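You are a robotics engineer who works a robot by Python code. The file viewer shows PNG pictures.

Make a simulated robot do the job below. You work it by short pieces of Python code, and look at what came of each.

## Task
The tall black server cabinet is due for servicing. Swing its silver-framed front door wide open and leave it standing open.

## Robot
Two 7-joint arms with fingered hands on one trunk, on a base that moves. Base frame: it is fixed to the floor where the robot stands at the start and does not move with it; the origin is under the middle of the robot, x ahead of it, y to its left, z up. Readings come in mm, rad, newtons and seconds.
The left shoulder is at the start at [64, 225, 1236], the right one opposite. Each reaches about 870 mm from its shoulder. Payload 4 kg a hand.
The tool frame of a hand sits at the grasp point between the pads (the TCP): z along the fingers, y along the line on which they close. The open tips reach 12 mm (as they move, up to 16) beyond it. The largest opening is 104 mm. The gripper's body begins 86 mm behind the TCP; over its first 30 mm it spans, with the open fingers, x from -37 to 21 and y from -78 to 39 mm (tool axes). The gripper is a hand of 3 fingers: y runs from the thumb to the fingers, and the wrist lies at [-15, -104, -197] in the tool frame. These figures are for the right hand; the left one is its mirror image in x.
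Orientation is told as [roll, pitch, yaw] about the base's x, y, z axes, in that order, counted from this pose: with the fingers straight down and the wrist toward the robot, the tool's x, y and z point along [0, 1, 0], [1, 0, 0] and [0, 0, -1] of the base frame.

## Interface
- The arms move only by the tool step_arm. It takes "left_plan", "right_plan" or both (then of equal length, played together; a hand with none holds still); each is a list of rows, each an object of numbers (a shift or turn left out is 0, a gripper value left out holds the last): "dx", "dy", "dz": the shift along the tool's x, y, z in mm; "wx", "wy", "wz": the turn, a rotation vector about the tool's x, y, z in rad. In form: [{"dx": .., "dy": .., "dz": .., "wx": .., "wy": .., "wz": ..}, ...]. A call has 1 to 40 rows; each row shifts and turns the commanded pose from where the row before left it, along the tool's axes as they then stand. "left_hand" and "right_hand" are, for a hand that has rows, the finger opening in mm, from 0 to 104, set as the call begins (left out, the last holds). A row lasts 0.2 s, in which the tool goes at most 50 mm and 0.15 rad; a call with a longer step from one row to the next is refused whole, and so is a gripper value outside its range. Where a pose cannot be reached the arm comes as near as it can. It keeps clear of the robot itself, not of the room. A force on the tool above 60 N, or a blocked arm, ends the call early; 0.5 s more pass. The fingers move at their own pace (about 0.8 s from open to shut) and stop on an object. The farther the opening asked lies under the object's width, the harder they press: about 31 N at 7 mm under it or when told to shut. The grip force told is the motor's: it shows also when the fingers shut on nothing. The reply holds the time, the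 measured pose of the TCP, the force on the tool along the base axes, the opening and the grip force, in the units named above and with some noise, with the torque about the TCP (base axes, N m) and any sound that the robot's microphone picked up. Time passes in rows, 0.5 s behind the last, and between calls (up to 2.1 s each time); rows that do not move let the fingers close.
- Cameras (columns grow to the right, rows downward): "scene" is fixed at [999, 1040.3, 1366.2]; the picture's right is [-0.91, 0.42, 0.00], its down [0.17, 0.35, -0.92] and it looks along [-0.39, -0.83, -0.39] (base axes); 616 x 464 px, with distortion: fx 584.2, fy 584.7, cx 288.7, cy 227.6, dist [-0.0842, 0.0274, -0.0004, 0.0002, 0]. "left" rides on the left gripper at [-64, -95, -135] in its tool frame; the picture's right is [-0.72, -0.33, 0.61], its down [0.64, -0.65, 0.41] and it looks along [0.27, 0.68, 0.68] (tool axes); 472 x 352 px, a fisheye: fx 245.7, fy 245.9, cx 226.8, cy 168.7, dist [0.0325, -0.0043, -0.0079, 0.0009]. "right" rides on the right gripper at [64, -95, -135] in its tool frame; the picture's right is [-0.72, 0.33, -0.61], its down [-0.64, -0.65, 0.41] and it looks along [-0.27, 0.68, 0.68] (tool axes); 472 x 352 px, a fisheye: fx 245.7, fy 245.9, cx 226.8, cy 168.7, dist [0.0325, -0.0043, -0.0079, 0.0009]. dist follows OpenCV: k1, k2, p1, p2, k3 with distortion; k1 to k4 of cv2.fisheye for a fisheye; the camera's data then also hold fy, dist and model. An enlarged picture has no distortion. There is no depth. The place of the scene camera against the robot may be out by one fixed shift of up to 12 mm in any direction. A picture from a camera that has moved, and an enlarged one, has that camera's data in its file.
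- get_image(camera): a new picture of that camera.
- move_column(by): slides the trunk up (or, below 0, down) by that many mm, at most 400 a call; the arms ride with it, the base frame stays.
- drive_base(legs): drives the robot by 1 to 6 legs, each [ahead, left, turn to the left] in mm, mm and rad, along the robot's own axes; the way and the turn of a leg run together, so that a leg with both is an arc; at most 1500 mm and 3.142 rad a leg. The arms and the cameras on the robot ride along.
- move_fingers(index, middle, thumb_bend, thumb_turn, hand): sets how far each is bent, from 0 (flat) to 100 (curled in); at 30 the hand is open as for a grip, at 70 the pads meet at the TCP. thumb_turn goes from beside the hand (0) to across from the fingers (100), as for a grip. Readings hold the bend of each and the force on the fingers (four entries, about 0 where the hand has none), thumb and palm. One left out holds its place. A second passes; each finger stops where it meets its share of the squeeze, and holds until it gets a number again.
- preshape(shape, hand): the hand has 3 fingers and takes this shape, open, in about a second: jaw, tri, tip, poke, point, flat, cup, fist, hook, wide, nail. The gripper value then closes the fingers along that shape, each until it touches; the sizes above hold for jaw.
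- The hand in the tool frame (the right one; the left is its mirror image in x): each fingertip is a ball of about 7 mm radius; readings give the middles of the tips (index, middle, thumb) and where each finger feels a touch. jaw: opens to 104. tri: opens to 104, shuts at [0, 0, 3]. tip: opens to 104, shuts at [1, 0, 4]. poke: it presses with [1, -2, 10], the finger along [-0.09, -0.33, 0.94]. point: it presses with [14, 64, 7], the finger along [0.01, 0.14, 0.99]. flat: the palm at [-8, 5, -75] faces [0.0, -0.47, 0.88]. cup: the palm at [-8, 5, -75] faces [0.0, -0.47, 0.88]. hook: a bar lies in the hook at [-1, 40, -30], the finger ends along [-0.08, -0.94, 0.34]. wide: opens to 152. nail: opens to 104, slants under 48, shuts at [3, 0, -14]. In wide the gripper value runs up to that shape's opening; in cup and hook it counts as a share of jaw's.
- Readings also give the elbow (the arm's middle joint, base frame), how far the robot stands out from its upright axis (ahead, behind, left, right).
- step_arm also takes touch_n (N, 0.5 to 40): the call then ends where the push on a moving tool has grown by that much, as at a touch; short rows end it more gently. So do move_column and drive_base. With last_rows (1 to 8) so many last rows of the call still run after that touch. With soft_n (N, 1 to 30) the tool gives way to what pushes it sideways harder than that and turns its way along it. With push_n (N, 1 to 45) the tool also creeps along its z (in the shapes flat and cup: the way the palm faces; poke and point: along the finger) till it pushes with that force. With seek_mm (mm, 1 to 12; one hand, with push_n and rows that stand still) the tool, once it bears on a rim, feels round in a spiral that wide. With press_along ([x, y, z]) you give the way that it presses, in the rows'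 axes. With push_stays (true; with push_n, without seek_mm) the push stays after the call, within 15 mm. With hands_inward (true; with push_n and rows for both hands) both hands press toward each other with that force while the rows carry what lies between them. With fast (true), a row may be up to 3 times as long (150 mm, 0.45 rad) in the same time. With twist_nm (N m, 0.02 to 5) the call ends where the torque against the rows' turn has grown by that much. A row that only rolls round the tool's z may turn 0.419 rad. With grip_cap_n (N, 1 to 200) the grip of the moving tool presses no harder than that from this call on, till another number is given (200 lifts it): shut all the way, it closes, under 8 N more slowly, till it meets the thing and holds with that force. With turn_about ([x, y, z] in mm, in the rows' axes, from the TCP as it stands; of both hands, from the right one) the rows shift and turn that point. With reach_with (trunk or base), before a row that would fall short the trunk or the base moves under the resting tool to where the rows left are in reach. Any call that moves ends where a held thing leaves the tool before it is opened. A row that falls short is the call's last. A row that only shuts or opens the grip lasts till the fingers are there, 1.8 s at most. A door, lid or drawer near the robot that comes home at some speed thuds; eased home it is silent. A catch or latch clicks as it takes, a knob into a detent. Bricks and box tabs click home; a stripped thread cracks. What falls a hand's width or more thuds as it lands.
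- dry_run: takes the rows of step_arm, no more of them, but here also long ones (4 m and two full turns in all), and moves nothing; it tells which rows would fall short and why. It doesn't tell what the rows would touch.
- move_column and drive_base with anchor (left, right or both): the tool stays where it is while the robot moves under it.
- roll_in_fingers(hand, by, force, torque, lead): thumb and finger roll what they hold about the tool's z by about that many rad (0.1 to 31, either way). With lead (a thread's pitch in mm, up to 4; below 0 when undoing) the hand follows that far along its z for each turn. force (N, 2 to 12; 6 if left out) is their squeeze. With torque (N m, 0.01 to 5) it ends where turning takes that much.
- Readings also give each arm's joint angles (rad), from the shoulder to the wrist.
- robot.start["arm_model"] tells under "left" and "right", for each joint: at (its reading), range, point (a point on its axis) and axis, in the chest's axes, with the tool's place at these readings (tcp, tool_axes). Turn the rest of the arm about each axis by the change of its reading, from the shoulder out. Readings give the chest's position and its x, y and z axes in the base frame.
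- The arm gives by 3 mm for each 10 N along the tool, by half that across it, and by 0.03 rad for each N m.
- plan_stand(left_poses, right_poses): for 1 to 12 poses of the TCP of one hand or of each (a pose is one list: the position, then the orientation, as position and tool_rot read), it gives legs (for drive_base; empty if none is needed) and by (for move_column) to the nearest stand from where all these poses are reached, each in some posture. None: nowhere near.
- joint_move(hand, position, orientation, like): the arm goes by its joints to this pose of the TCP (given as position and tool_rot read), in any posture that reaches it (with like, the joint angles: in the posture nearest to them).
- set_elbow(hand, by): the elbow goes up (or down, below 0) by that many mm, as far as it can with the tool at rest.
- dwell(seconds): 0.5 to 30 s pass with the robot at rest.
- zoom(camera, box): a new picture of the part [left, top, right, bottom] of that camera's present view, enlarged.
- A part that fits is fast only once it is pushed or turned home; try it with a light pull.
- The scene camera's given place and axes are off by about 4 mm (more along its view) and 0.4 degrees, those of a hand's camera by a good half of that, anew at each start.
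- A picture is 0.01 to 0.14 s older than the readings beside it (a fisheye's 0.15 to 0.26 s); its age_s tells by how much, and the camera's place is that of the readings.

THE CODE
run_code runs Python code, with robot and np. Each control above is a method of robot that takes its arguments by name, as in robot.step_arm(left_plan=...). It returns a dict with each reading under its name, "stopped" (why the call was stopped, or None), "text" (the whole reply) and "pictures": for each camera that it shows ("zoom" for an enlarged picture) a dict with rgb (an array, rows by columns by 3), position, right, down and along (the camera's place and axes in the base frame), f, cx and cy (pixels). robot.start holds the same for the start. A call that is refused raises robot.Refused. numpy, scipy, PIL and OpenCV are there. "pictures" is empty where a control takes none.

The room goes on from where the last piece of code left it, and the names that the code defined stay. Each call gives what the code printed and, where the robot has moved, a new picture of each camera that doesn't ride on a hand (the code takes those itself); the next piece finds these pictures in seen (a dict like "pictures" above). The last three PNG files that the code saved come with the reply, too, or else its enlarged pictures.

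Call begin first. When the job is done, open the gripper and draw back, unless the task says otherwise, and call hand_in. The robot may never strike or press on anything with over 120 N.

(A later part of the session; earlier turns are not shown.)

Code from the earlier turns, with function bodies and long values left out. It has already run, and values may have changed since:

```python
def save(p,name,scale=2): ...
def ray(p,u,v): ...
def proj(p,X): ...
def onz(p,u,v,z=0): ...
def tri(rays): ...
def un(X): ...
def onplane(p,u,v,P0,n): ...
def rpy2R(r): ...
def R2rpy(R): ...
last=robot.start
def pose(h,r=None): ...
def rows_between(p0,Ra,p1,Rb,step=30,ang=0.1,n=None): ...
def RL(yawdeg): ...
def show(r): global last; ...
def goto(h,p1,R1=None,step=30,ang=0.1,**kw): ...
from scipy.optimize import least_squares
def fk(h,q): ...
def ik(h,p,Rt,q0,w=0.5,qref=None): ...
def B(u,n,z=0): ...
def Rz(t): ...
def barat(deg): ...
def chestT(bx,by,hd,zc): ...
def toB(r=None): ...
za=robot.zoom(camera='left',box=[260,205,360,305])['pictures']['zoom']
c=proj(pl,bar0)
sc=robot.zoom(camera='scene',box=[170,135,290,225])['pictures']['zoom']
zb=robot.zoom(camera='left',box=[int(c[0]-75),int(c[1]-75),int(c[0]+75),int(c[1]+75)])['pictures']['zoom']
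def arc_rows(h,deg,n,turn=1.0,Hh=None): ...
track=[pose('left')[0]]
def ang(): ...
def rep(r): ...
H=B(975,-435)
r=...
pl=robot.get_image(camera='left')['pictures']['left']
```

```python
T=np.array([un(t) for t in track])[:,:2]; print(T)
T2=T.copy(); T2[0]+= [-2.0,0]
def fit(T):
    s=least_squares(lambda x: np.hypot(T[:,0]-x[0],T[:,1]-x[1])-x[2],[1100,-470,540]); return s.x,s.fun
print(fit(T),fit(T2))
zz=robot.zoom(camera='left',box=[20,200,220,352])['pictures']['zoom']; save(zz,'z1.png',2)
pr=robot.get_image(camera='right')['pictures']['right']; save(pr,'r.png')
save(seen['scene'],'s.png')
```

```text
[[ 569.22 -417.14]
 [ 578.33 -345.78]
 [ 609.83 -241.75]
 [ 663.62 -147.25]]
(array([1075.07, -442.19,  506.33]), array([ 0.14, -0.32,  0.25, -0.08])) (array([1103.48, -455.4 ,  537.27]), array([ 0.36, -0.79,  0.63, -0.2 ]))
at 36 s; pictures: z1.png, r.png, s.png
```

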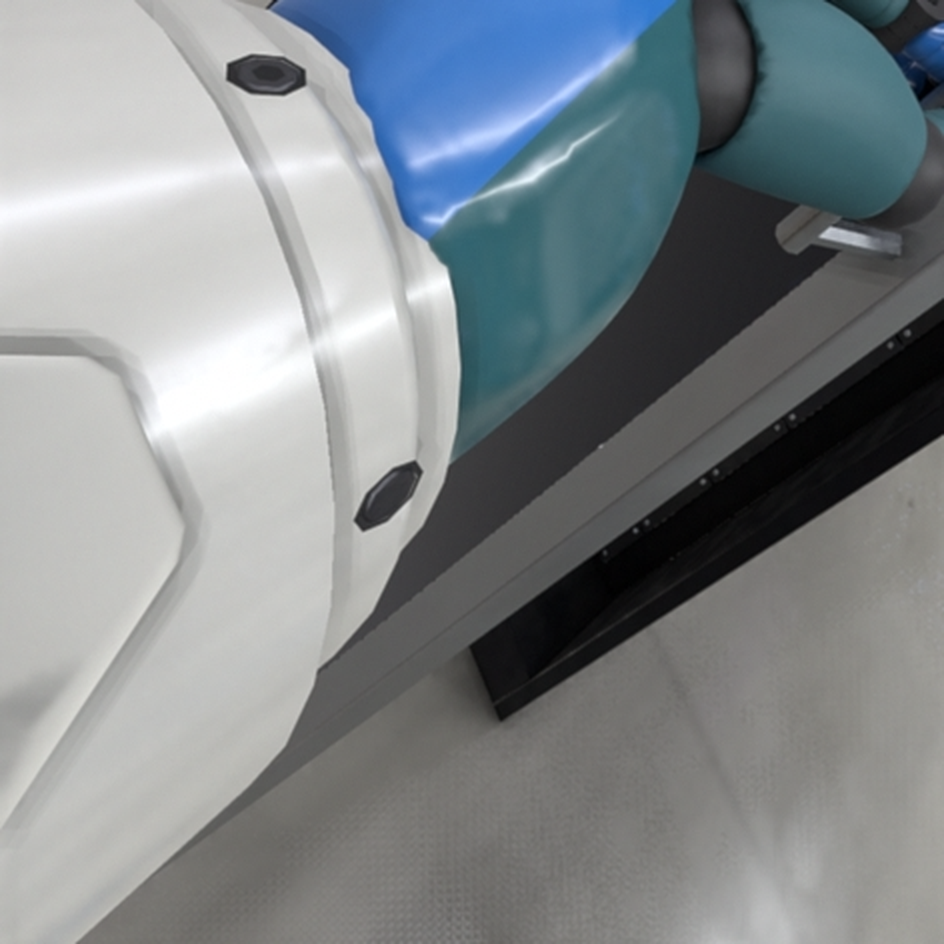

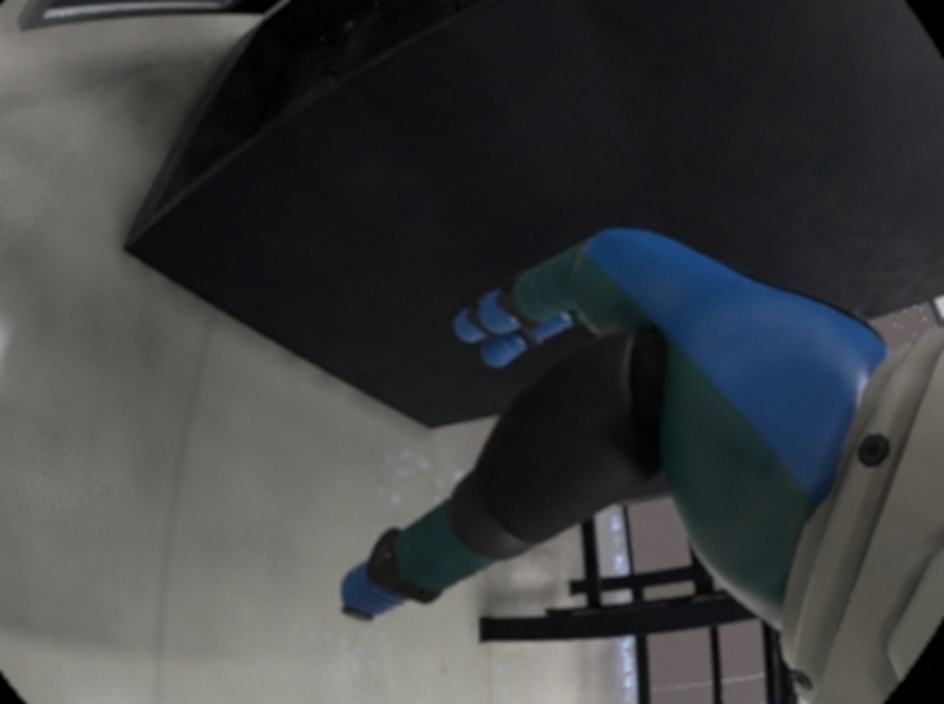

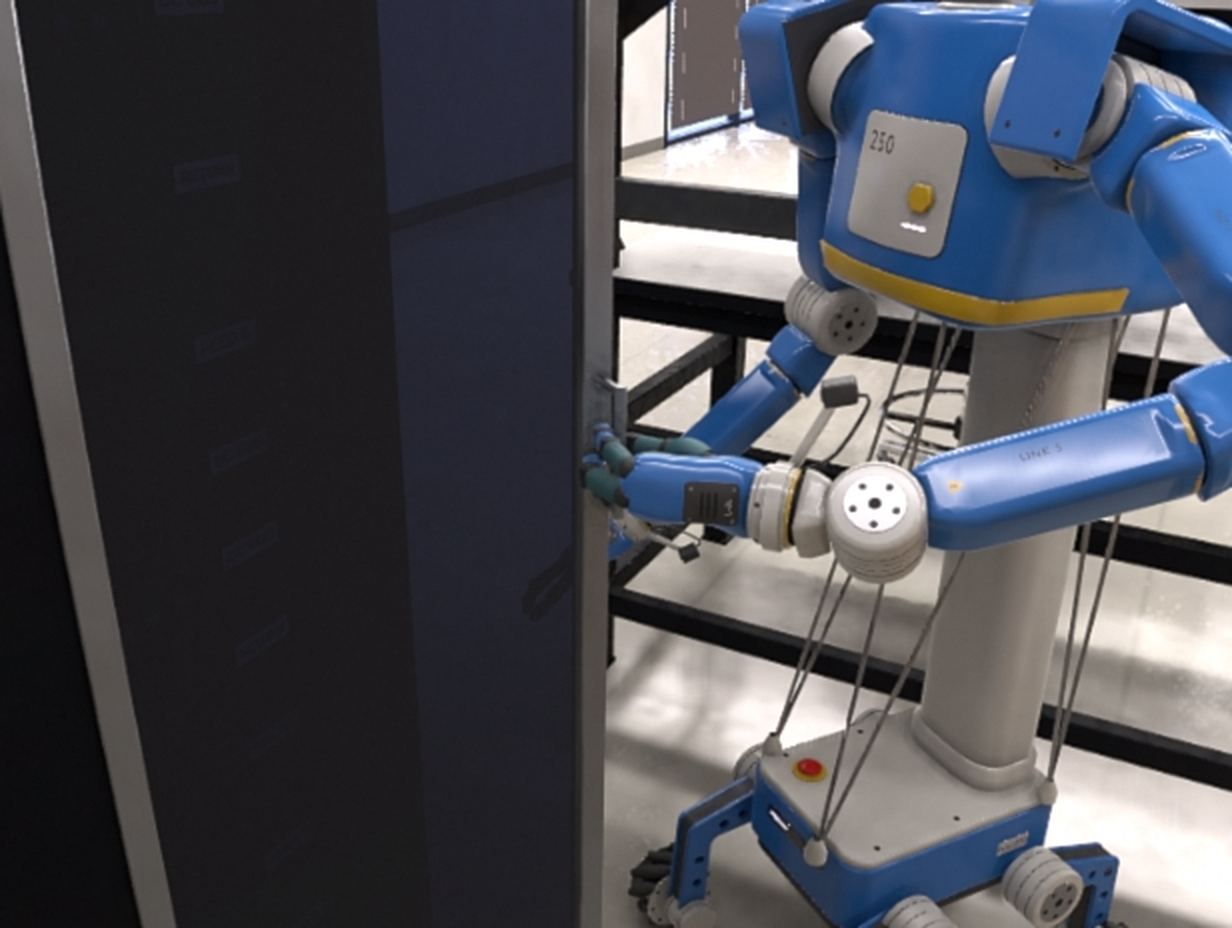

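```python
H=B(1060,-445); print(ang())
rows=arc_rows('left',18,20,turn=0.7)
print(robot.dry_run(left_plan=rows)['text'])
r=rep(robot.step_arm(left_plan=arc_rows('left',12,14,turn=0.7)+[{},{}],soft_n=4)); track.append(pose('left')[0])
T=np.array([un(t) for t in track])[:,:2]; print(fit(T),fit(T[1:]))
pl=robot.get_image(camera='left')['pictures']['left']; save(pl,'l.png')
```

```text
(np.float64(33.663906388473606), np.float64(495.75821892411125), np.float64(491.5729804599382))
every row is in reach
left fingertips at the last pose, as now bent (base frame): [[652.0, 423.0, 1011.0], [652.0, 425.0, 994.0], [650.0, 426.0, 1004.0]]
stopped: None | clock 39.4 | base [60.1, 74.1, -0.005] | out [618.0, 340.0, 584.0, 359.0] | chest [59.4, 72.5, 1235.3]
left [631.0, 379.5, 1005.0] [-1.564, 0.006, -0.019] F [-3.0, 1.4, 0.1] M [0.0, -0.01, 0.07] w 0.2 31.1 elbow [240.4, 580.4, 1131.7] un [ 537.35  325.44 1131.7 ] q [0.415, 1.23, -0.806, 1.328, 0.15, 0.906, 2.581]
right [419.4, -258.2, 514.9] [-0.358, -0.16, 0.211] F [0.0, -0.6, -0.1] M [0.01, 0.01, 0.0] w 103.5 0.0 elbow [64.1, -187.1, 921.3] un [ -59.11 -188.74  921.3 ] q [-0.284, 0.11, 0.021, 1.105, -0.358, 0.038, 0.04]
toolF [-0.07 -3.03 -1.34] fingers [1.3, 0.1, 0.1, 0.1, 3.0, 0.0] [[-7.7, 6.2, -17.9], None, [-0.5, -3.6, -18.5]] ang (np.float64(45.85332847184145), np.float64(499.1384690528122), np.float64(491.5729804599382)) [ 733.21  -67.71 1005.  ]
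(array([1080.57, -443.92,  511.97]), array([ 0.08, -0.24,  0.34, -0.25,  0.07])) (array([1078.06, -442.34,  509.07]), array([-0.1 ,  0.31, -0.31,  0.11]))
at 39 s; pictures: scene, l.png
```

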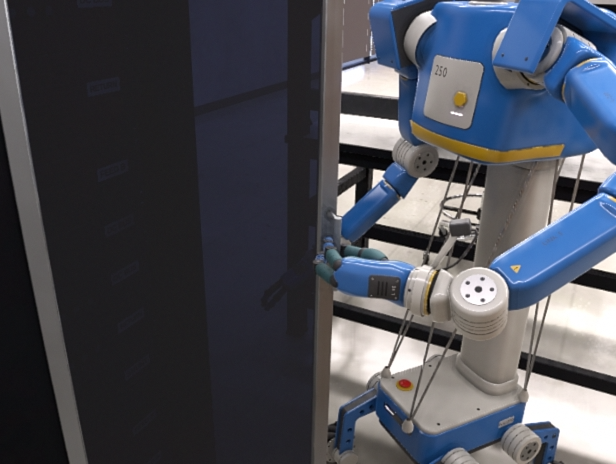

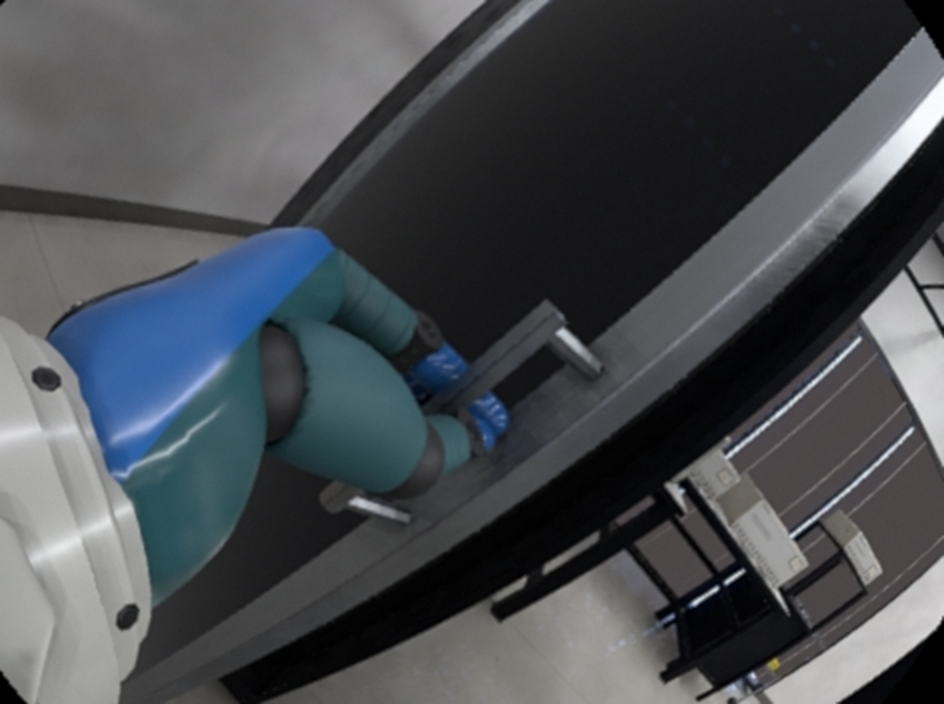

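```python
H=B(1078,-443); print(ang())
rows=arc_rows('left',13,16,turn=0.6)
print(robot.dry_run(left_plan=rows)['text'])
r=rep(robot.step_arm(left_plan=rows+[{},{}],soft_n=4)); track.append(pose('left')[0])
T=np.array([un(t) for t in track])[:,:2]; print(fit(T),fit(T[1:]))
pl=robot.get_image(camera='left')['pictures']['left']; save(pl,'l.png')
```

```text
(np.float64(44.515535419839296), np.float64(509.6297700398878), np.float64(509.4396252483199))
left hand would fall short: row 16 (row 16: the arm is stretched; short by 7.0 mm and 0.0 rad; the last pose is in reach with the trunk moved by -50.0 mm; with reach_with the robot looks for a place from which the rows are in reach)
left fingertips at the last pose, as now bent (base frame): [[668.0, 483.0, 1011.0], [668.0, 486.0, 994.0], [666.0, 487.0, 1004.0]]
stopped: None | clock 43.2 | base [60.2, 74.0, -0.005] | out [655.0, 340.0, 681.0, 359.0] | chest [59.3, 71.1, 1233.2]
left [661.5, 484.2, 1005.0] [-1.571, 0.006, -0.127] F [-0.3, 0.5, 0.3] M [-0.01, -0.01, 0.03] w 0.2 31.0 elbow [356.3, 500.0, 1116.7] un [ 583.16  192.03 1116.7 ] q [0.815, 0.895, -0.96, 0.225, -0.028, 1.66, 2.74]
right [419.3, -258.4, 514.9] [-0.358, -0.16, 0.211] F [0.0, -0.1, 0.1] M [0.01, 0.02, 0.02] w 103.5 0.1 elbow [59.6, -188.3, 921.9] un [ -63.44 -187.04  921.9 ] q [-0.286, 0.11, 0.021, 1.107, -0.358, 0.038, 0.04]
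toolF [-0.3  -0.36 -0.46] fingers [0.3, 0.0, 0.1, 0.0, 0.4, 0.0] [None, None, [-0.5, -2.8, -23.9]] ang (np.float64(56.77401411444134), np.float64(511.56935156805224), np.float64(509.4396252483199)) [ 819.77   -1.39 1005.  ]
(array([1088.29, -447.05,  520.04]), array([-0.11, -0.12,  0.6 , -0.2 , -0.44,  0.27])) (array([1089.69, -448.21,  521.79]), array([-0.28,  0.59, -0.15, -0.4 ,  0.23]))
at 43 s; pictures: scene, l.png
```

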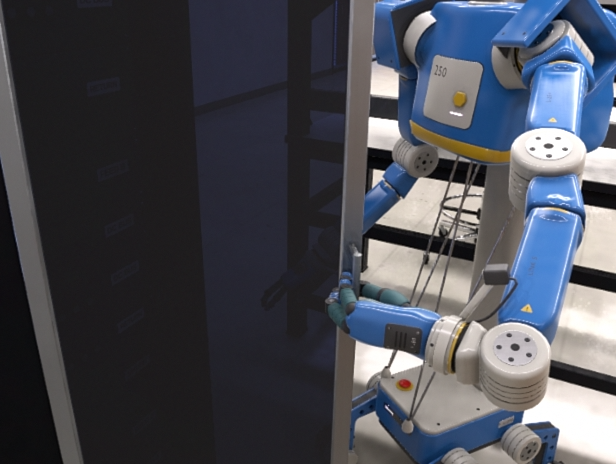

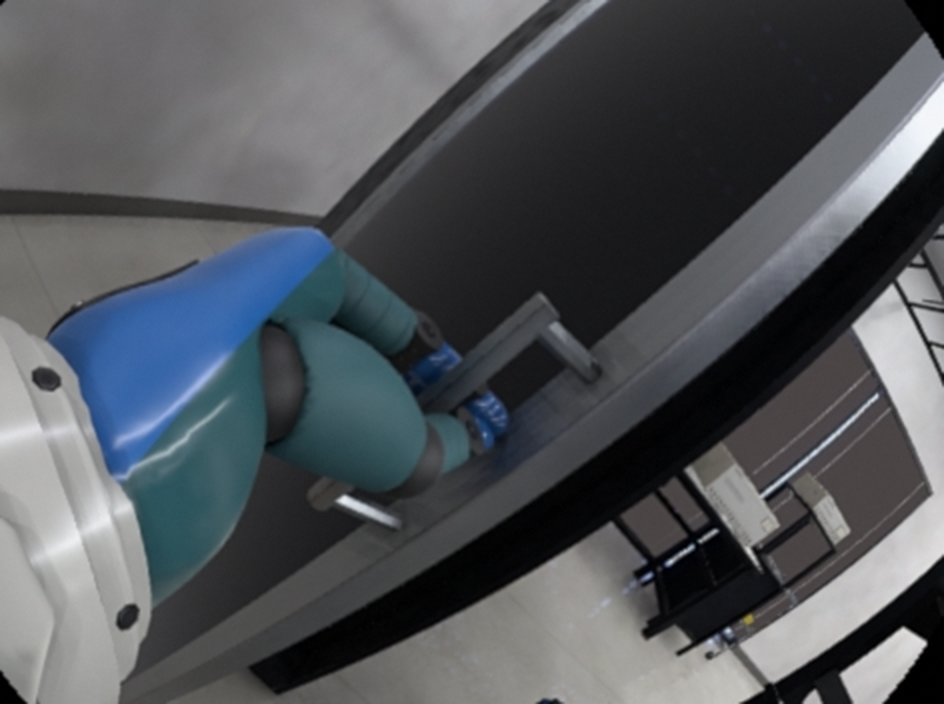

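```python
r=rep(robot.drive_base(legs=[[90,70,0]],anchor='left'))
r=rep(robot.step_arm(left_plan=[{} for _ in range(5)],left_hand=40))
print(r['left_fingertips'])
pl=robot.get_image(camera='left')['pictures']['left']; save(pl,'l.png')
print(robot.dry_run(left_plan=[dict(dz=-10)]*7)['text'])
```

```text
stopped: None | clock 46.4 | base [144.4, 142.1, -0.003] | out [567.0, 346.0, 613.0, 359.0] | chest [149.9, 144.7, 1233.1]
left [661.6, 488.4, 1004.1] [-1.567, 0.007, -0.13] F [0.0, 0.1, -0.2] M [-0.01, -0.01, 0.02] w 0.2 30.9 elbow [313.2, 669.6, 1164.8] un [ 648.83  354.23 1164.8 ] q [0.398, 1.354, -0.922, 1.319, 0.239, 1.127, 2.519]
right [508.8, -187.3, 515.5] [-0.358, -0.158, 0.213] F [-0.4, -0.7, -0.6] M [-0.01, 0.0, -0.02] w 103.5 0.1 elbow [148.8, -118.8, 922.5] un [  49.59 -183.84  922.5 ] q [-0.286, 0.112, 0.019, 1.108, -0.356, 0.037, 0.042]
toolF [ 0.2  -0.01 -0.1 ] fingers [0.9, 0.1, 0.0, 0.0, 0.8, 0.0] [[-8.1, 6.3, -21.6], None, [-0.1, -2.2, -23.0]] ang (np.float64(57.20887656677172), np.float64(513.1592769751936), np.float64(509.4396252483199)) [ 822.34    1.94 1004.1 ]
stopped: None | clock 49.3 | base [144.3, 142.0, -0.003] | out [580.0, 346.0, 611.0, 360.0] | chest [148.9, 143.6, 1233.2]
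left [661.7, 485.5, 1004.6] [-1.569, 0.005, -0.129] F [-0.5, 0.5, -0.3] M [0.0, 0.01, -0.01] w 38.6 0.1 elbow [313.2, 669.6, 1164.8] un [ 648.83  354.23 1164.8 ] q [0.398, 1.354, -0.922, 1.323, 0.239, 1.126, 2.517]
right [508.5, -187.6, 515.5] [-0.358, -0.16, 0.213] F [0.6, -0.9, 0.2] M [-0.01, 0.01, -0.04] w 103.5 0.1 elbow [148.8, -118.8, 922.5] un [  49.59 -183.84  922.5 ] q [-0.286, 0.112, 0.019, 1.11, -0.356, 0.037, 0.04]
toolF [ 0.3  -0.56 -0.43] fingers [0.0, 0.1, 0.1, 0.0, 0.1, 0.0] None ang (np.float64(56.91645301479889), np.float64(511.9033151984113), np.float64(509.4396252483199)) [ 820.71   -0.46 1004.6 ]
[[-5.9, 26.5, 3.8], [11.1, 26.8, 4.6], [0.1, -28.4, 2.6]]
every row is in reach
left fingertips at the last pose, as now bent (base frame): [[697.0, 548.0, 1011.0], [697.0, 548.0, 994.0], [642.0, 556.0, 1005.0]]
at 49 s; pictures: scene, l.png
```

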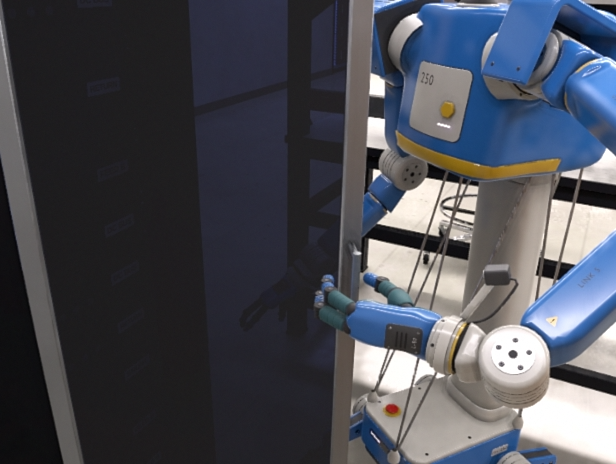

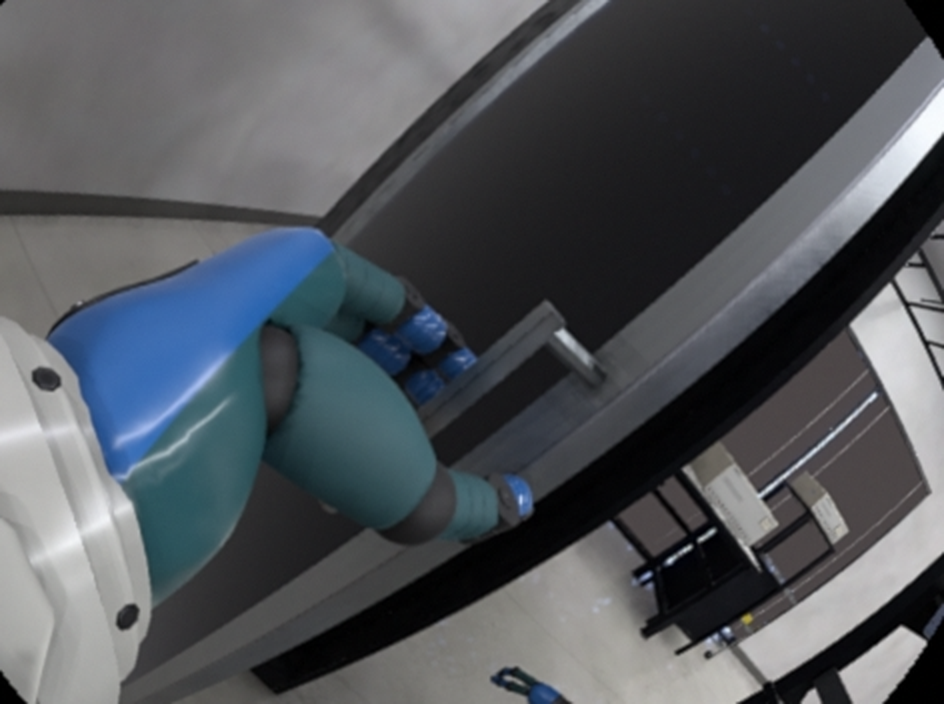

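```python
H=B(1088,-447)
def RLr(d): return RL(d+36.3)
r=rep(robot.step_arm(left_plan=[dict(dz=-10)]*6,touch_n=6))
p,R=pose('left'); rows=rows_between(p,R,B(835,115,1005),RLr(-108),20,0.07)
print(robot.dry_run(left_plan=rows)['text'])
r=rep(robot.step_arm(left_plan=rows,touch_n=6))
pl=robot.get_image(camera='left')['pictures']['left']; save(pl,'l.png')
```

```text
stopped: None | clock 52.3 | base [144.3, 142.0, -0.003] | out [587.0, 346.0, 670.0, 360.0] | chest [149.1, 143.8, 1233.2]
left [667.2, 544.7, 1004.4] [-1.569, 0.005, -0.13] F [-0.8, -0.9, -0.3] M [0.01, -0.01, -0.01] w 38.6 0.1 elbow [325.7, 661.5, 1156.9] un [ 654.11  340.3  1156.9 ] q [0.456, 1.307, -0.944, 1.059, 0.199, 1.323, 2.59]
right [508.6, -187.6, 515.5] [-0.358, -0.16, 0.213] F [0.6, -0.3, 0.3] M [0.04, 0.02, 0.03] w 103.5 0.1 elbow [148.8, -118.8, 922.5] un [  49.59 -183.84  922.5 ] q [-0.286, 0.112, 0.019, 1.108, -0.356, 0.037, 0.042]
toolF [ 0.3  -0.68  1.  ] fingers [0.0, 0.0, 0.1, 0.0, 0.0, 0.1] None ang (np.float64(61.815165950984124), np.float64(541.2750560764242), np.float64(519.6414880717375)) [ 860.18   44.   1004.4 ]
every row is in reach
left fingertips at the last pose, as now bent (base frame): [[634.0, 592.0, 1012.0], [634.0, 592.0, 995.0], [581.0, 576.0, 1006.0]]
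stopped: None | clock 55.8 | base [144.3, 142.0, -0.003] | out [509.0, 346.0, 664.0, 360.0] | chest [148.1, 144.4, 1233.5]
left [605.1, 588.2, 1007.2] [-1.568, 0.003, 0.32] F [0.5, -0.6, 0.3] M [0.0, 0.02, 0.0] w 38.6 0.1 elbow [227.4, 687.4, 1224.8] un [ 590.22  419.37 1224.8 ] q [-0.101, 1.609, -0.721, 1.545, 0.784, 1.023, 2.124]
right [508.4, -187.7, 515.5] [-0.358, -0.16, 0.213] F [0.2, 0.7, -0.2] M [0.02, -0.03, 0.03] w 103.5 0.1 elbow [152.0, -117.2, 919.9] un [  53.12 -184.44  919.9 ] q [-0.286, 0.112, 0.019, 1.108, -0.356, 0.037, 0.042]
toolF [-0.3   0.28  0.73] fingers [0.0, 0.0, 0.1, 0.0, 0.0, 0.0] None ang (np.float64(62.57608862881011), np.float64(616.7057245624339), np.float64(519.6414880717375)) [ 835.89  115.82 1007.2 ]
at 56 s; pictures: scene, l.png
```

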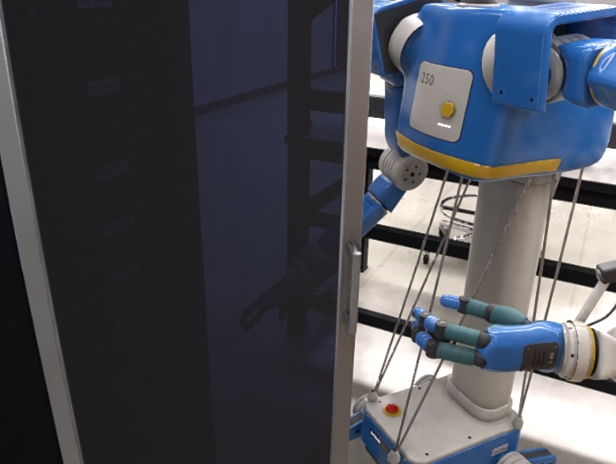

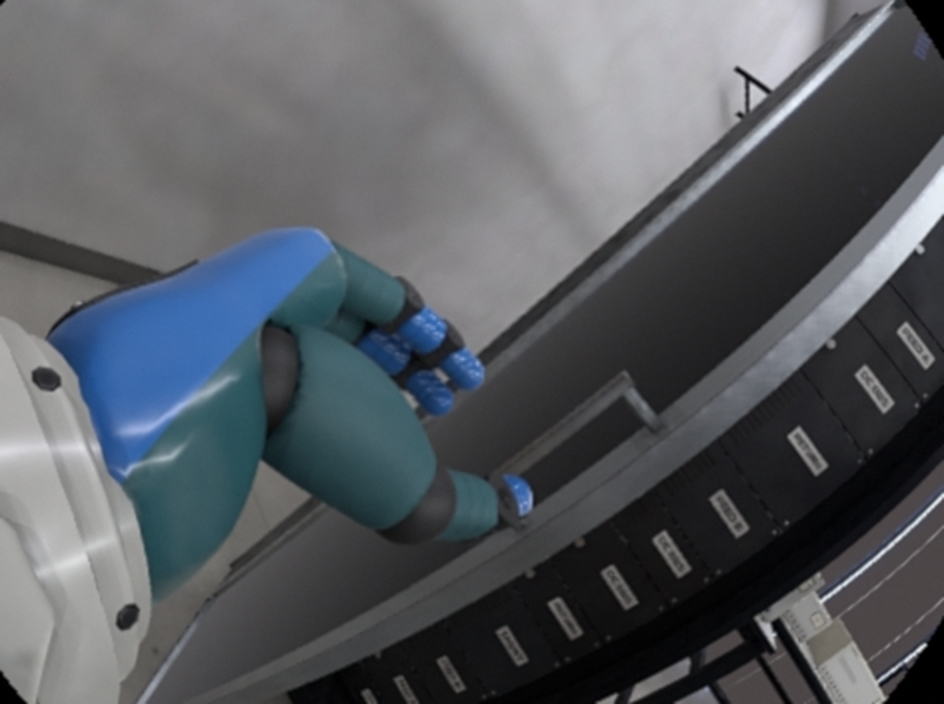

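```python
r=goto('left',B(715,150,960),RLr(-75),step=20,ang=0.07)
def jpath(h,qg):
    q0=np.array(last[h+'_joint angles']); c,Rc=toB()
    for s in np.linspace(0,1,9):
        P,Rr,pts=fk(h,q0+s*(qg-q0)); print(s,'tcp',un(Rc@P+c).round(),'wrist',un(Rc@pts[5]+c).round(),'elbow',un(Rc@pts[3]+c).round())
def jmove(h,qg):
    c,Rc=toB(); P,Rr,_=fk(h,qg)
    return show(robot.joint_move(hand=h,position=(Rc@P+c).tolist(),orientation=R2rpy(Rc@Rr).tolist(),like=[float(x) for x in qg]))
jpath('left',np.array([-0.3,0.1,0,1.15,0.8,0,0.8]))
```

```text
stopped: None | clock 58.2 | base [144.2, 142.0, -0.003] | out [434.0, 347.0, 612.0, 359.0] | chest [147.8, 144.1, 1233.5]
left [485.5, 544.5, 959.3] [-1.571, 0.004, 0.897] F [0.0, 0.3, 0.3] M [0.0, 0.0, 0.02] w 38.6 0.0 elbow [156.5, 683.7, 1234.4] un [ 530.89  458.36 1234.4 ] q [-0.656, 1.585, -0.635, 2.098, 1.541, 1.213, 1.152]
right [508.3, -187.6, 515.7] [-0.358, -0.16, 0.213] F [-0.1, -0.6, 1.0] M [-0.05, 0.01, -0.01] w 103.5 0.1 elbow [148.9, -117.4, 919.4] un [  50.5  -182.77  919.4 ] q [-0.286, 0.11, 0.019, 1.11, -0.358, 0.035, 0.04]
0.0 tcp [712. 152. 962.] wrist [560. 315. 947.] elbow [ 530.  458. 1233.]
0.125 tcp [732. 138. 933.] wrist [581. 302. 915.] elbow [ 506.  465. 1182.]
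0.25 tcp [754. 128. 900.] wrist [599. 289. 885.] elbow [ 481.  460. 1130.]
0.375 tcp [775. 121. 860.] wrist [612. 275. 855.] elbow [ 457.  444. 1080.]
0.5 tcp [790. 116. 812.] wrist [619. 260. 824.] elbow [ 434.  417. 1034.]
0.625 tcp [795. 109. 755.] wrist [618. 240. 791.] elbow [412. 381. 994.]
0.75 tcp [783.  95. 690.] wrist [607. 215. 757.] elbow [391. 338. 961.]
0.875 tcp [750.  67. 622.] wrist [586. 180. 723.] elbow [371. 288. 936.]
1.0 tcp [692.  20. 559.] wrist [554. 133. 693.] elbow [352. 234. 922.]
at 58 s; pictures: scene
```

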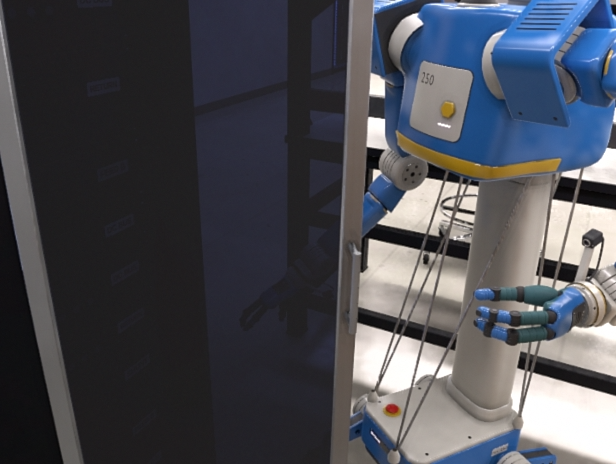

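```python
r=show(robot.drive_base(legs=[[-100,-30,0]]))
qg=np.array([-0.4,0.12,0,1.1,0.6,0,0.6]); jpath('left',qg)
r=jmove('left',qg)
for q in ([-0.5,0.1,0,2.2,0,0,0],[-0.6,0.15,0,2.35,0,0.3,0],[-0.6,0.15,0,2.35,0,-0.3,0]):
    P,Rr,pts=fk('right',q); print(q,P,'z',Rr[:,2],'x',Rr[:,0],'elbow',pts[3],'wrist',pts[5])
jpath('right',np.array([-0.6,0.15,0,2.35,0,0.0,0]))
```

```text
stopped: None | clock 60.0 | base [48.5, 110.8, -0.001] | out [435.0, 345.0, 608.0, 362.0] | chest [50.4, 106.1, 1233.7]
left [387.9, 510.4, 961.1] [-1.57, -0.001, 0.892] F [0.2, 0.9, -0.1] M [0.0, 0.0, 0.0] w 38.6 0.1 elbow [61.1, 650.3, 1229.5] un [ 434.23  487.92 1229.5 ] q [-0.654, 1.583, -0.635, 2.096, 1.538, 1.213, 1.154]
right [411.3, -221.2, 513.0] [-0.355, -0.16, 0.212] F [-0.7, 0.1, -0.2] M [-0.05, -0.01, 0.0] w 103.5 0.0 elbow [52.5, -150.1, 919.9] un [ -46.55 -152.05  919.9 ] q [-0.286, 0.11, 0.019, 1.108, -0.356, 0.035, 0.04]
0.0 tcp [612. 179. 963.] wrist [460. 343. 948.] elbow [ 429.  485. 1234.]
0.125 tcp [626. 168. 930.] wrist [478. 335. 915.] elbow [ 404.  493. 1185.]
0.25 tcp [643. 162. 891.] wrist [493. 328. 883.] elbow [ 377.  489. 1136.]
0.375 tcp [659. 161. 843.] wrist [502. 321. 851.] elbow [ 350.  476. 1088.]
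0.5 tcp [668. 165. 787.] wrist [503. 313. 817.] elbow [ 323.  453. 1044.]
0.625 tcp [665. 169. 721.] wrist [495. 301. 781.] elbow [ 297.  421. 1005.]
0.75 tcp [643. 168. 648.] wrist [476. 283. 744.] elbow [273. 381. 972.]
0.875 tcp [595. 155. 573.] wrist [446. 255. 707.] elbow [249. 335. 948.]
1.0 tcp [520. 124. 505.] wrist [405. 215. 674.] elbow [227. 284. 932.]
stopped: None | clock 63.7 | base [48.8, 111.2, 0.002] | out [434.0, 346.0, 378.0, 359.0] | chest [48.0, 110.6, 1233.2]
left [345.6, 409.0, 505.2] [-0.597, 0.156, 0.976] F [0.2, 0.1, 0.7] M [0.01, 0.0, -0.01] w 38.6 0.1 elbow [11.3, 361.2, 931.2] un [222.94 284.41 931.2 ] q [-0.414, 0.091, 0.03, 1.127, 0.677, -0.014, 0.48]
right [409.6, -218.9, 514.6] [-0.357, -0.16, 0.212] F [0.5, 0.2, -0.4] M [0.01, 0.01, -0.01] w 103.5 0.1 elbow [51.2, -148.3, 922.2] un [ -46.53 -149.83  922.2 ] q [-0.286, 0.112, 0.016, 1.11, -0.319, 0.033, 0.005]
[-0.5, 0.1, 0, 2.2, 0, 0, 0] [ 477.24 -286.42 -277.63] z [ 0.87 -0.14 -0.47] x [ 0.1   0.99 -0.12] elbow [ -65.94 -251.06 -292.83] wrist [ 253.63 -279.7  -274.29]
[-0.6, 0.15, 0, 2.35, 0, 0.3, 0] [ 433.05 -274.32 -170.66] z [ 0.98 -0.11 -0.14] x [ 0.08  0.98 -0.17] elbow [ -97.61 -262.42 -276.21] wrist [ 221.23 -283.97 -242.05]
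[-0.6, 0.15, 0, 2.35, 0, -0.3, 0] [ 436.77 -297.43 -300.51] z [ 0.72 -0.18 -0.67] x [ 0.08  0.98 -0.17] elbow [ -97.61 -262.42 -276.21] wrist [ 221.23 -283.97 -242.05]
0.0 tcp [ 199. -418.  515.] wrist [  99. -314.  686.] elbow [ -49. -151.  921.]
0.125 tcp [ 224. -438.  563.] wrist [ 108. -323.  716.] elbow [ -60. -144.  923.]
0.25 tcp [ 245. -453.  615.] wrist [ 116. -329.  749.] elbow [ -71. -137.  927.]
0.375 tcp [ 263. -463.  672.] wrist [ 122. -332.  785.] elbow [ -81. -130.  931.]
0.5 tcp [ 278. -468.  733.] wrist [ 125. -332.  823.] elbow [ -91. -122.  935.]
0.625 tcp [ 288. -468.  797.] wrist [ 126. -329.  864.] elbow [-101. -115.  940.]
0.75 tcp [ 294. -462.  863.] wrist [ 125. -322.  905.] elbow [-111. -108.  945.]
0.875 tcp [ 296. -451.  930.] wrist [ 121. -312.  948.] elbow [-121. -100.  951.]
1.0 tcp [ 293. -434.  998.] wrist [ 114. -299.  991.] elbow [-130.  -93.  957.]
at 64 s; pictures: scene
```

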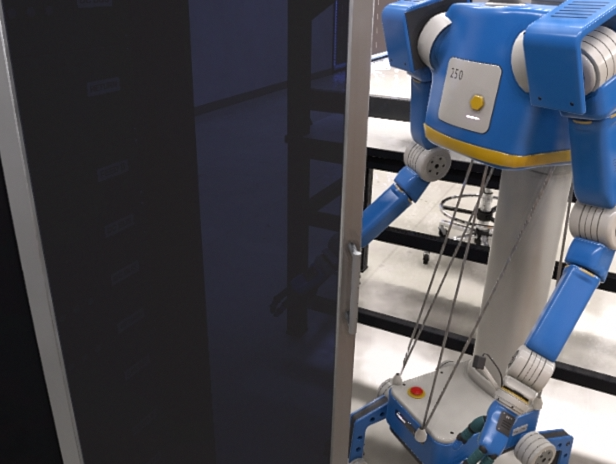

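```python
qg=np.array([-0.45,0.22,-0.3,2.25,0.25,0.4,0]); jpath('right',qg)
r=show(robot.step_arm(right_plan=[{}]*4,left_plan=[{}]*4,right_hand=4,left_hand=20))
r=jmove('right',qg)
def drive_to(u,n,hd,**kw):
    bx,by,th=last['robot x, y, heading']; d=B(u,n)[:2]-np.array([bx,by]); dth=np.radians(hd)-th
    # leg is an arc in the robot's own axes
    if abs(dth)>1e-3:
        A=np.array([[np.sin(dth),-(1-np.cos(dth))],[1-np.cos(dth),np.sin(dth)]])/dth
    else: A=np.eye(2)
    v=np.linalg.solve(A,Rz(-th)[:2,:2]@d)
    r=show(robot.drive_base(legs=[[float(v[0]),float(v[1]),float(dth)]],**kw)); print('base un',un(r['robot x, y, heading'][:2])); return r
r=drive_to(150,40,36.3)
pr=robot.get_image(camera='right')['pictures']['right']; save(pr,'r.png')
pl=robot.get_image(camera='left')['pictures']['left']; save(pl,'l.png')
print(un(last['right_position']),pose('right')[1])
```

```text
0.0 tcp [ 199. -418.  515.] wrist [  99. -314.  686.] elbow [ -49. -151.  921.]
0.125 tcp [ 249. -431.  569.] wrist [ 120. -320.  715.] elbow [ -56. -149.  922.]
0.25 tcp [ 294. -435.  630.] wrist [ 140. -322.  746.] elbow [ -63. -147.  924.]
0.375 tcp [ 333. -430.  697.] wrist [ 157. -319.  780.] elbow [ -71. -145.  926.]
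0.5 tcp [ 363. -417.  769.] wrist [ 172. -312.  817.] elbow [ -78. -143.  929.]
0.625 tcp [ 384. -399.  843.] wrist [ 183. -301.  854.] elbow [ -85. -141.  931.]
0.75 tcp [ 394. -376.  919.] wrist [ 190. -288.  893.] elbow [ -92. -139.  934.]
0.875 tcp [ 393. -351.  995.] wrist [ 192. -273.  933.] elbow [ -99. -137.  936.]
1.0 tcp [ 380. -324. 1069.] wrist [ 190. -256.  973.] elbow [-106. -135.  940.]
stopped: None | clock 68.5 | base [48.8, 111.2, 0.002] | out [406.0, 346.0, 378.0, 359.0] | chest [48.0, 110.7, 1233.2]
left [345.6, 409.0, 505.2] [-0.597, 0.156, 0.976] F [-0.3, 0.5, -0.1] M [-0.03, 0.01, 0.01] w 19.7 0.1 elbow [11.3, 361.2, 931.2] un [222.94 284.41 931.2 ] q [-0.414, 0.091, 0.03, 1.127, 0.677, -0.014, 0.48]
right [409.6, -218.9, 514.6] [-0.357, -0.16, 0.212] F [-0.6, 0.1, 0.0] M [0.0, -0.02, 0.0] w 4.7 0.1 elbow [51.2, -148.3, 922.2] un [ -46.53 -149.83  922.2 ] q [-0.286, 0.112, 0.016, 1.11, -0.319, 0.033, 0.005]
stopped: None | clock 71.0 | base [48.8, 111.2, 0.002] | out [468.0, 346.0, 378.0, 339.0] | chest [48.0, 110.8, 1232.8]
left [345.5, 409.0, 505.1] [-0.597, 0.156, 0.976] F [0.1, -0.5, 0.7] M [-0.02, 0.01, 0.0] w 19.7 0.0 elbow [13.2, 358.9, 931.3] un [223.11 281.43 931.3 ] q [-0.415, 0.091, 0.031, 1.131, 0.675, -0.016, 0.48]
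right [499.0, -36.1, 1068.1] [1.253, -1.409, -0.963] F [0.0, 0.5, -0.2] M [-0.03, 0.0, 0.02] w 4.7 0.2 elbow [-7.9, -170.1, 943.8] un [-107.07 -132.41  943.8 ] q [-0.461, 0.22, -0.295, 2.262, 0.236, 0.396, 0.016]
stopped: None | clock 73.5 | base [100.6, 119.4, 0.626] | out [469.0, 343.0, 378.0, 339.0] | chest [99.6, 121.0, 1234.1]
left [168.3, 535.9, 505.5] [-0.596, 0.156, 1.595] F [0.8, -0.5, -0.2] M [0.02, -0.01, 0.01] w 19.7 0.0 elbow [-78.5, 299.0, 929.9] un [113.75 287.45 929.9 ] q [-0.415, 0.091, 0.031, 1.129, 0.675, -0.016, 0.48]
right [549.9, 262.3, 1068.7] [1.254, -1.41, -0.344] F [-0.7, 0.8, -0.4] M [0.0, 0.02, 0.0] w 4.7 0.1 elbow [216.3, -140.4, 941.5] un [  91.2 -241.2  941.5] q [-0.461, 0.22, -0.295, 2.262, 0.236, 0.396, 0.017]
base un [151.76  36.67   0.  ]
[ 598.47 -114.15 1068.7 ] [[-0.78  0.15  0.61]
 [ 0.61 -0.05  0.79]
 [ 0.15  0.99 -0.05]]
at 73 s; pictures: scene, r.png, l.png
```

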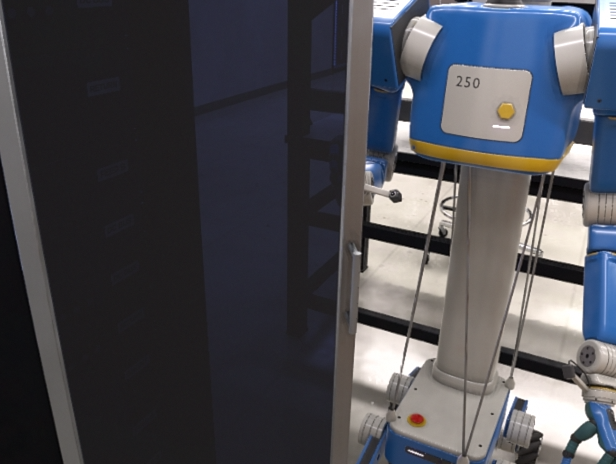

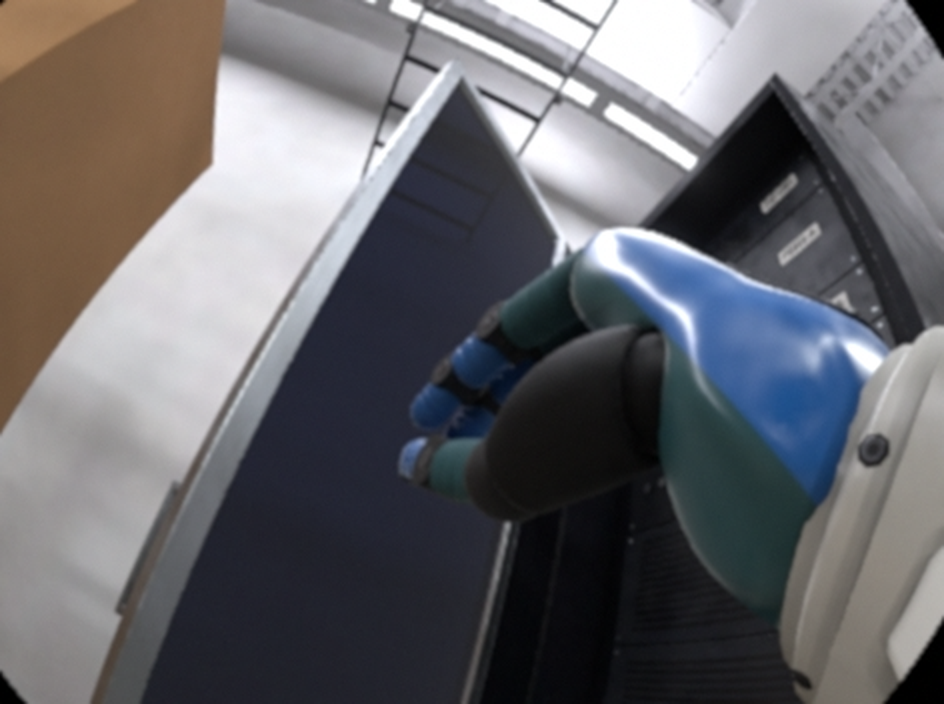

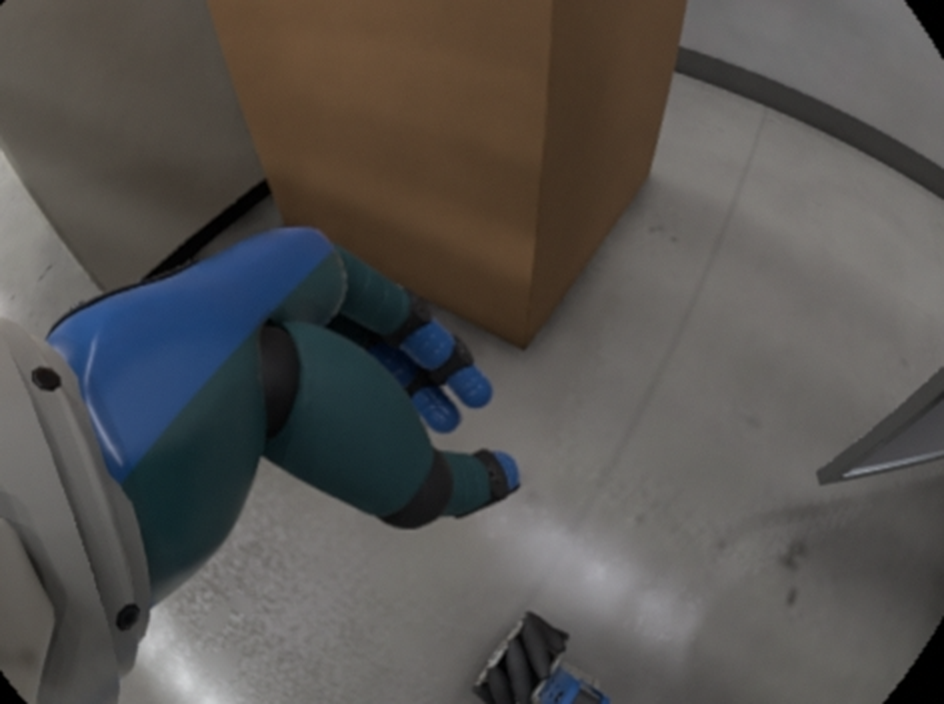

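```python
zr=robot.zoom(camera='right',box=[30,200,150,340])['pictures']['zoom']; save(zr,'z1.png',2)
zs=robot.zoom(camera='scene',box=[300,230,410,340])['pictures']['zoom']; save(zs,'z2.png',2)
for n,(u,v) in dict(c=(525,348),c2=(650,178),c3=(285,225)).items(): print(n,un(onz(pl,u/2,v/2)))
print('door foot',un(onz(pl,411,242,100)))
for (u,v) in [(178,484),(120,612)]:
    o,d=ray(pr,u/2,v/2); print(un(o),un(d))
for nm,(u,v) in dict(outer=(94,700),inner_edge=(104,700),glass=(141,700),inner2=(250,385),glass2=(281,385)).items():
    o,d=ray(pr,u/2,v/2); dd=un(d); print(nm,np.degrees(np.arctan2(dd[1],dd[0])))
```

```text
c [811.45 481.14   0.  ]
c2 [1396.68  471.64    0.  ]
c3 [ 809.04 1077.48    0.  ]
door foot [782.72 -10.64 100.  ]
[443.07 -77.06 989.7 ] [0.96 0.22 0.15]
[443.07 -77.06 989.7 ] [ 0.97  0.22 -0.12]
outer 12.376483646172478
inner_edge 11.403558911733368
glass 7.811109672624297
inner2 10.855920760617845
glass2 7.449745508424712
at 73 s; pictures: z1.png, z2.png
```

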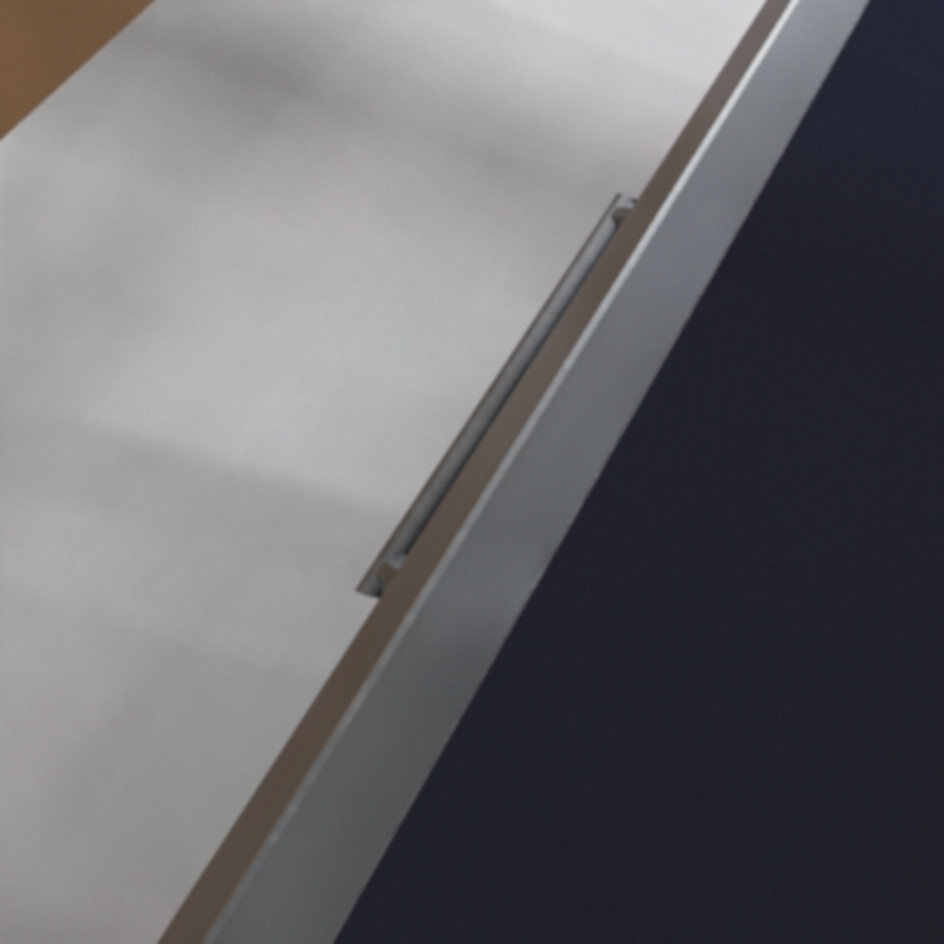

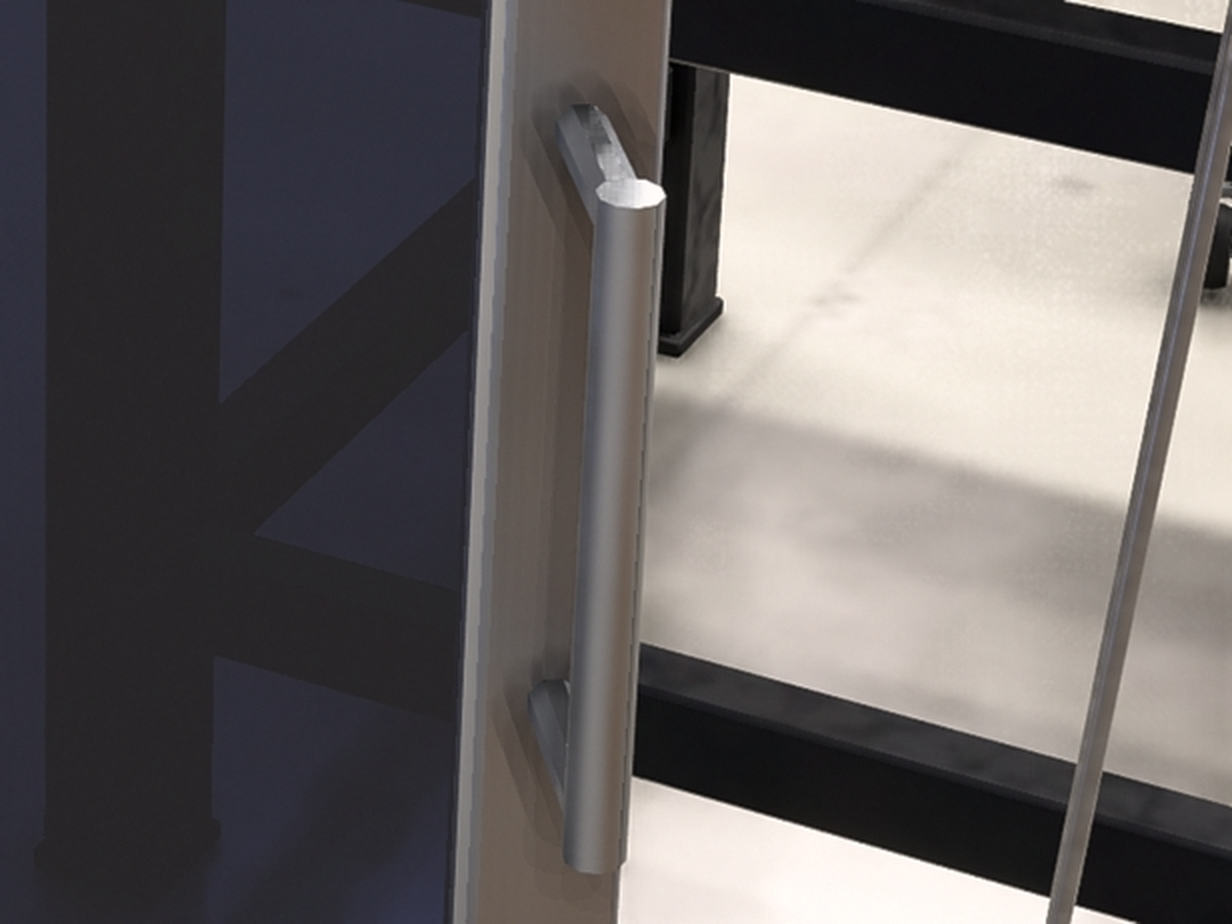

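```python
def RR(d,pitch=0):
    t=np.radians(d+36.3); z=np.array([np.cos(t),np.sin(t),0]); y=np.array([0,0,1.]); return np.array([np.cross(y,z),y,z]).T
def doorpt(th,rad=517,back=0,z=1080):
    t=np.radians(th); return B(1088-rad*np.cos(t)-back*np.sin(t),-447+rad*np.sin(t)-back*np.cos(t),z)
r=drive_to(250,0,36.3)
r=goto('right',doorpt(55.3,back=50),RR(22),step=15,ang=0.06,right_hand=0,touch_n=5)
print(un(last['right_position']))
pr=robot.get_image(camera='right')['pictures']['right']; save(pr,'r.png')
zs=robot.zoom(camera='scene',box=[280,130,440,290])['pictures']['zoom']; save(zs,'z2.png',1)
print(2*proj(pr,doorpt(55.3)))
```

```text
stopped: None | clock 75.3 | base [196.8, 145.3, 0.627] | out [467.0, 330.0, 376.0, 342.0] | chest [201.0, 143.1, 1233.1]
left [265.4, 560.8, 505.7] [-0.597, 0.154, 1.6] F [0.7, 0.0, 0.6] M [0.02, 0.02, -0.02] w 19.7 0.0 elbow [21.7, 327.6, 930.4] un [211.43 251.18 930.4 ] q [-0.415, 0.091, 0.031, 1.129, 0.675, -0.016, 0.48]
right [650.8, 289.4, 1069.8] [1.27, -1.408, -0.358] F [0.1, -0.5, -0.3] M [0.0, -0.01, 0.02] w 4.7 0.1 elbow [319.4, -113.3, 941.6] un [ 190.34 -280.4   941.6 ] q [-0.461, 0.22, -0.295, 2.26, 0.236, 0.396, 0.017]
base un [244.63   0.59   0.  ]
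stopped: None | clock 80.5 | base [196.4, 145.7, 0.627] | out [522.0, 330.0, 378.0, 323.0] | chest [198.5, 148.0, 1233.1]
left [265.5, 561.8, 504.9] [-0.596, 0.159, 1.599] F [-0.2, -0.1, 0.0] M [-0.02, -0.02, -0.01] w 19.7 0.0 elbow [19.1, 329.0, 933.3] un [210.17 253.84 933.3 ] q [-0.415, 0.091, 0.031, 1.131, 0.675, -0.016, 0.48]
right [634.2, 408.2, 1076.6] [0.228, -1.567, 0.795] F [0.3, -0.8, 0.0] M [0.0, 0.0, 0.01] w 0.0 31.4 elbow [382.7, -40.5, 917.3] un [ 284.45 -259.2   917.3 ] q [-0.175, 0.152, -0.431, 2.066, 0.129, 0.367, -0.066]
[ 752.78  -46.47 1076.6 ]
[362.34 442.79]
at 81 s; pictures: scene, r.png, z2.png
```

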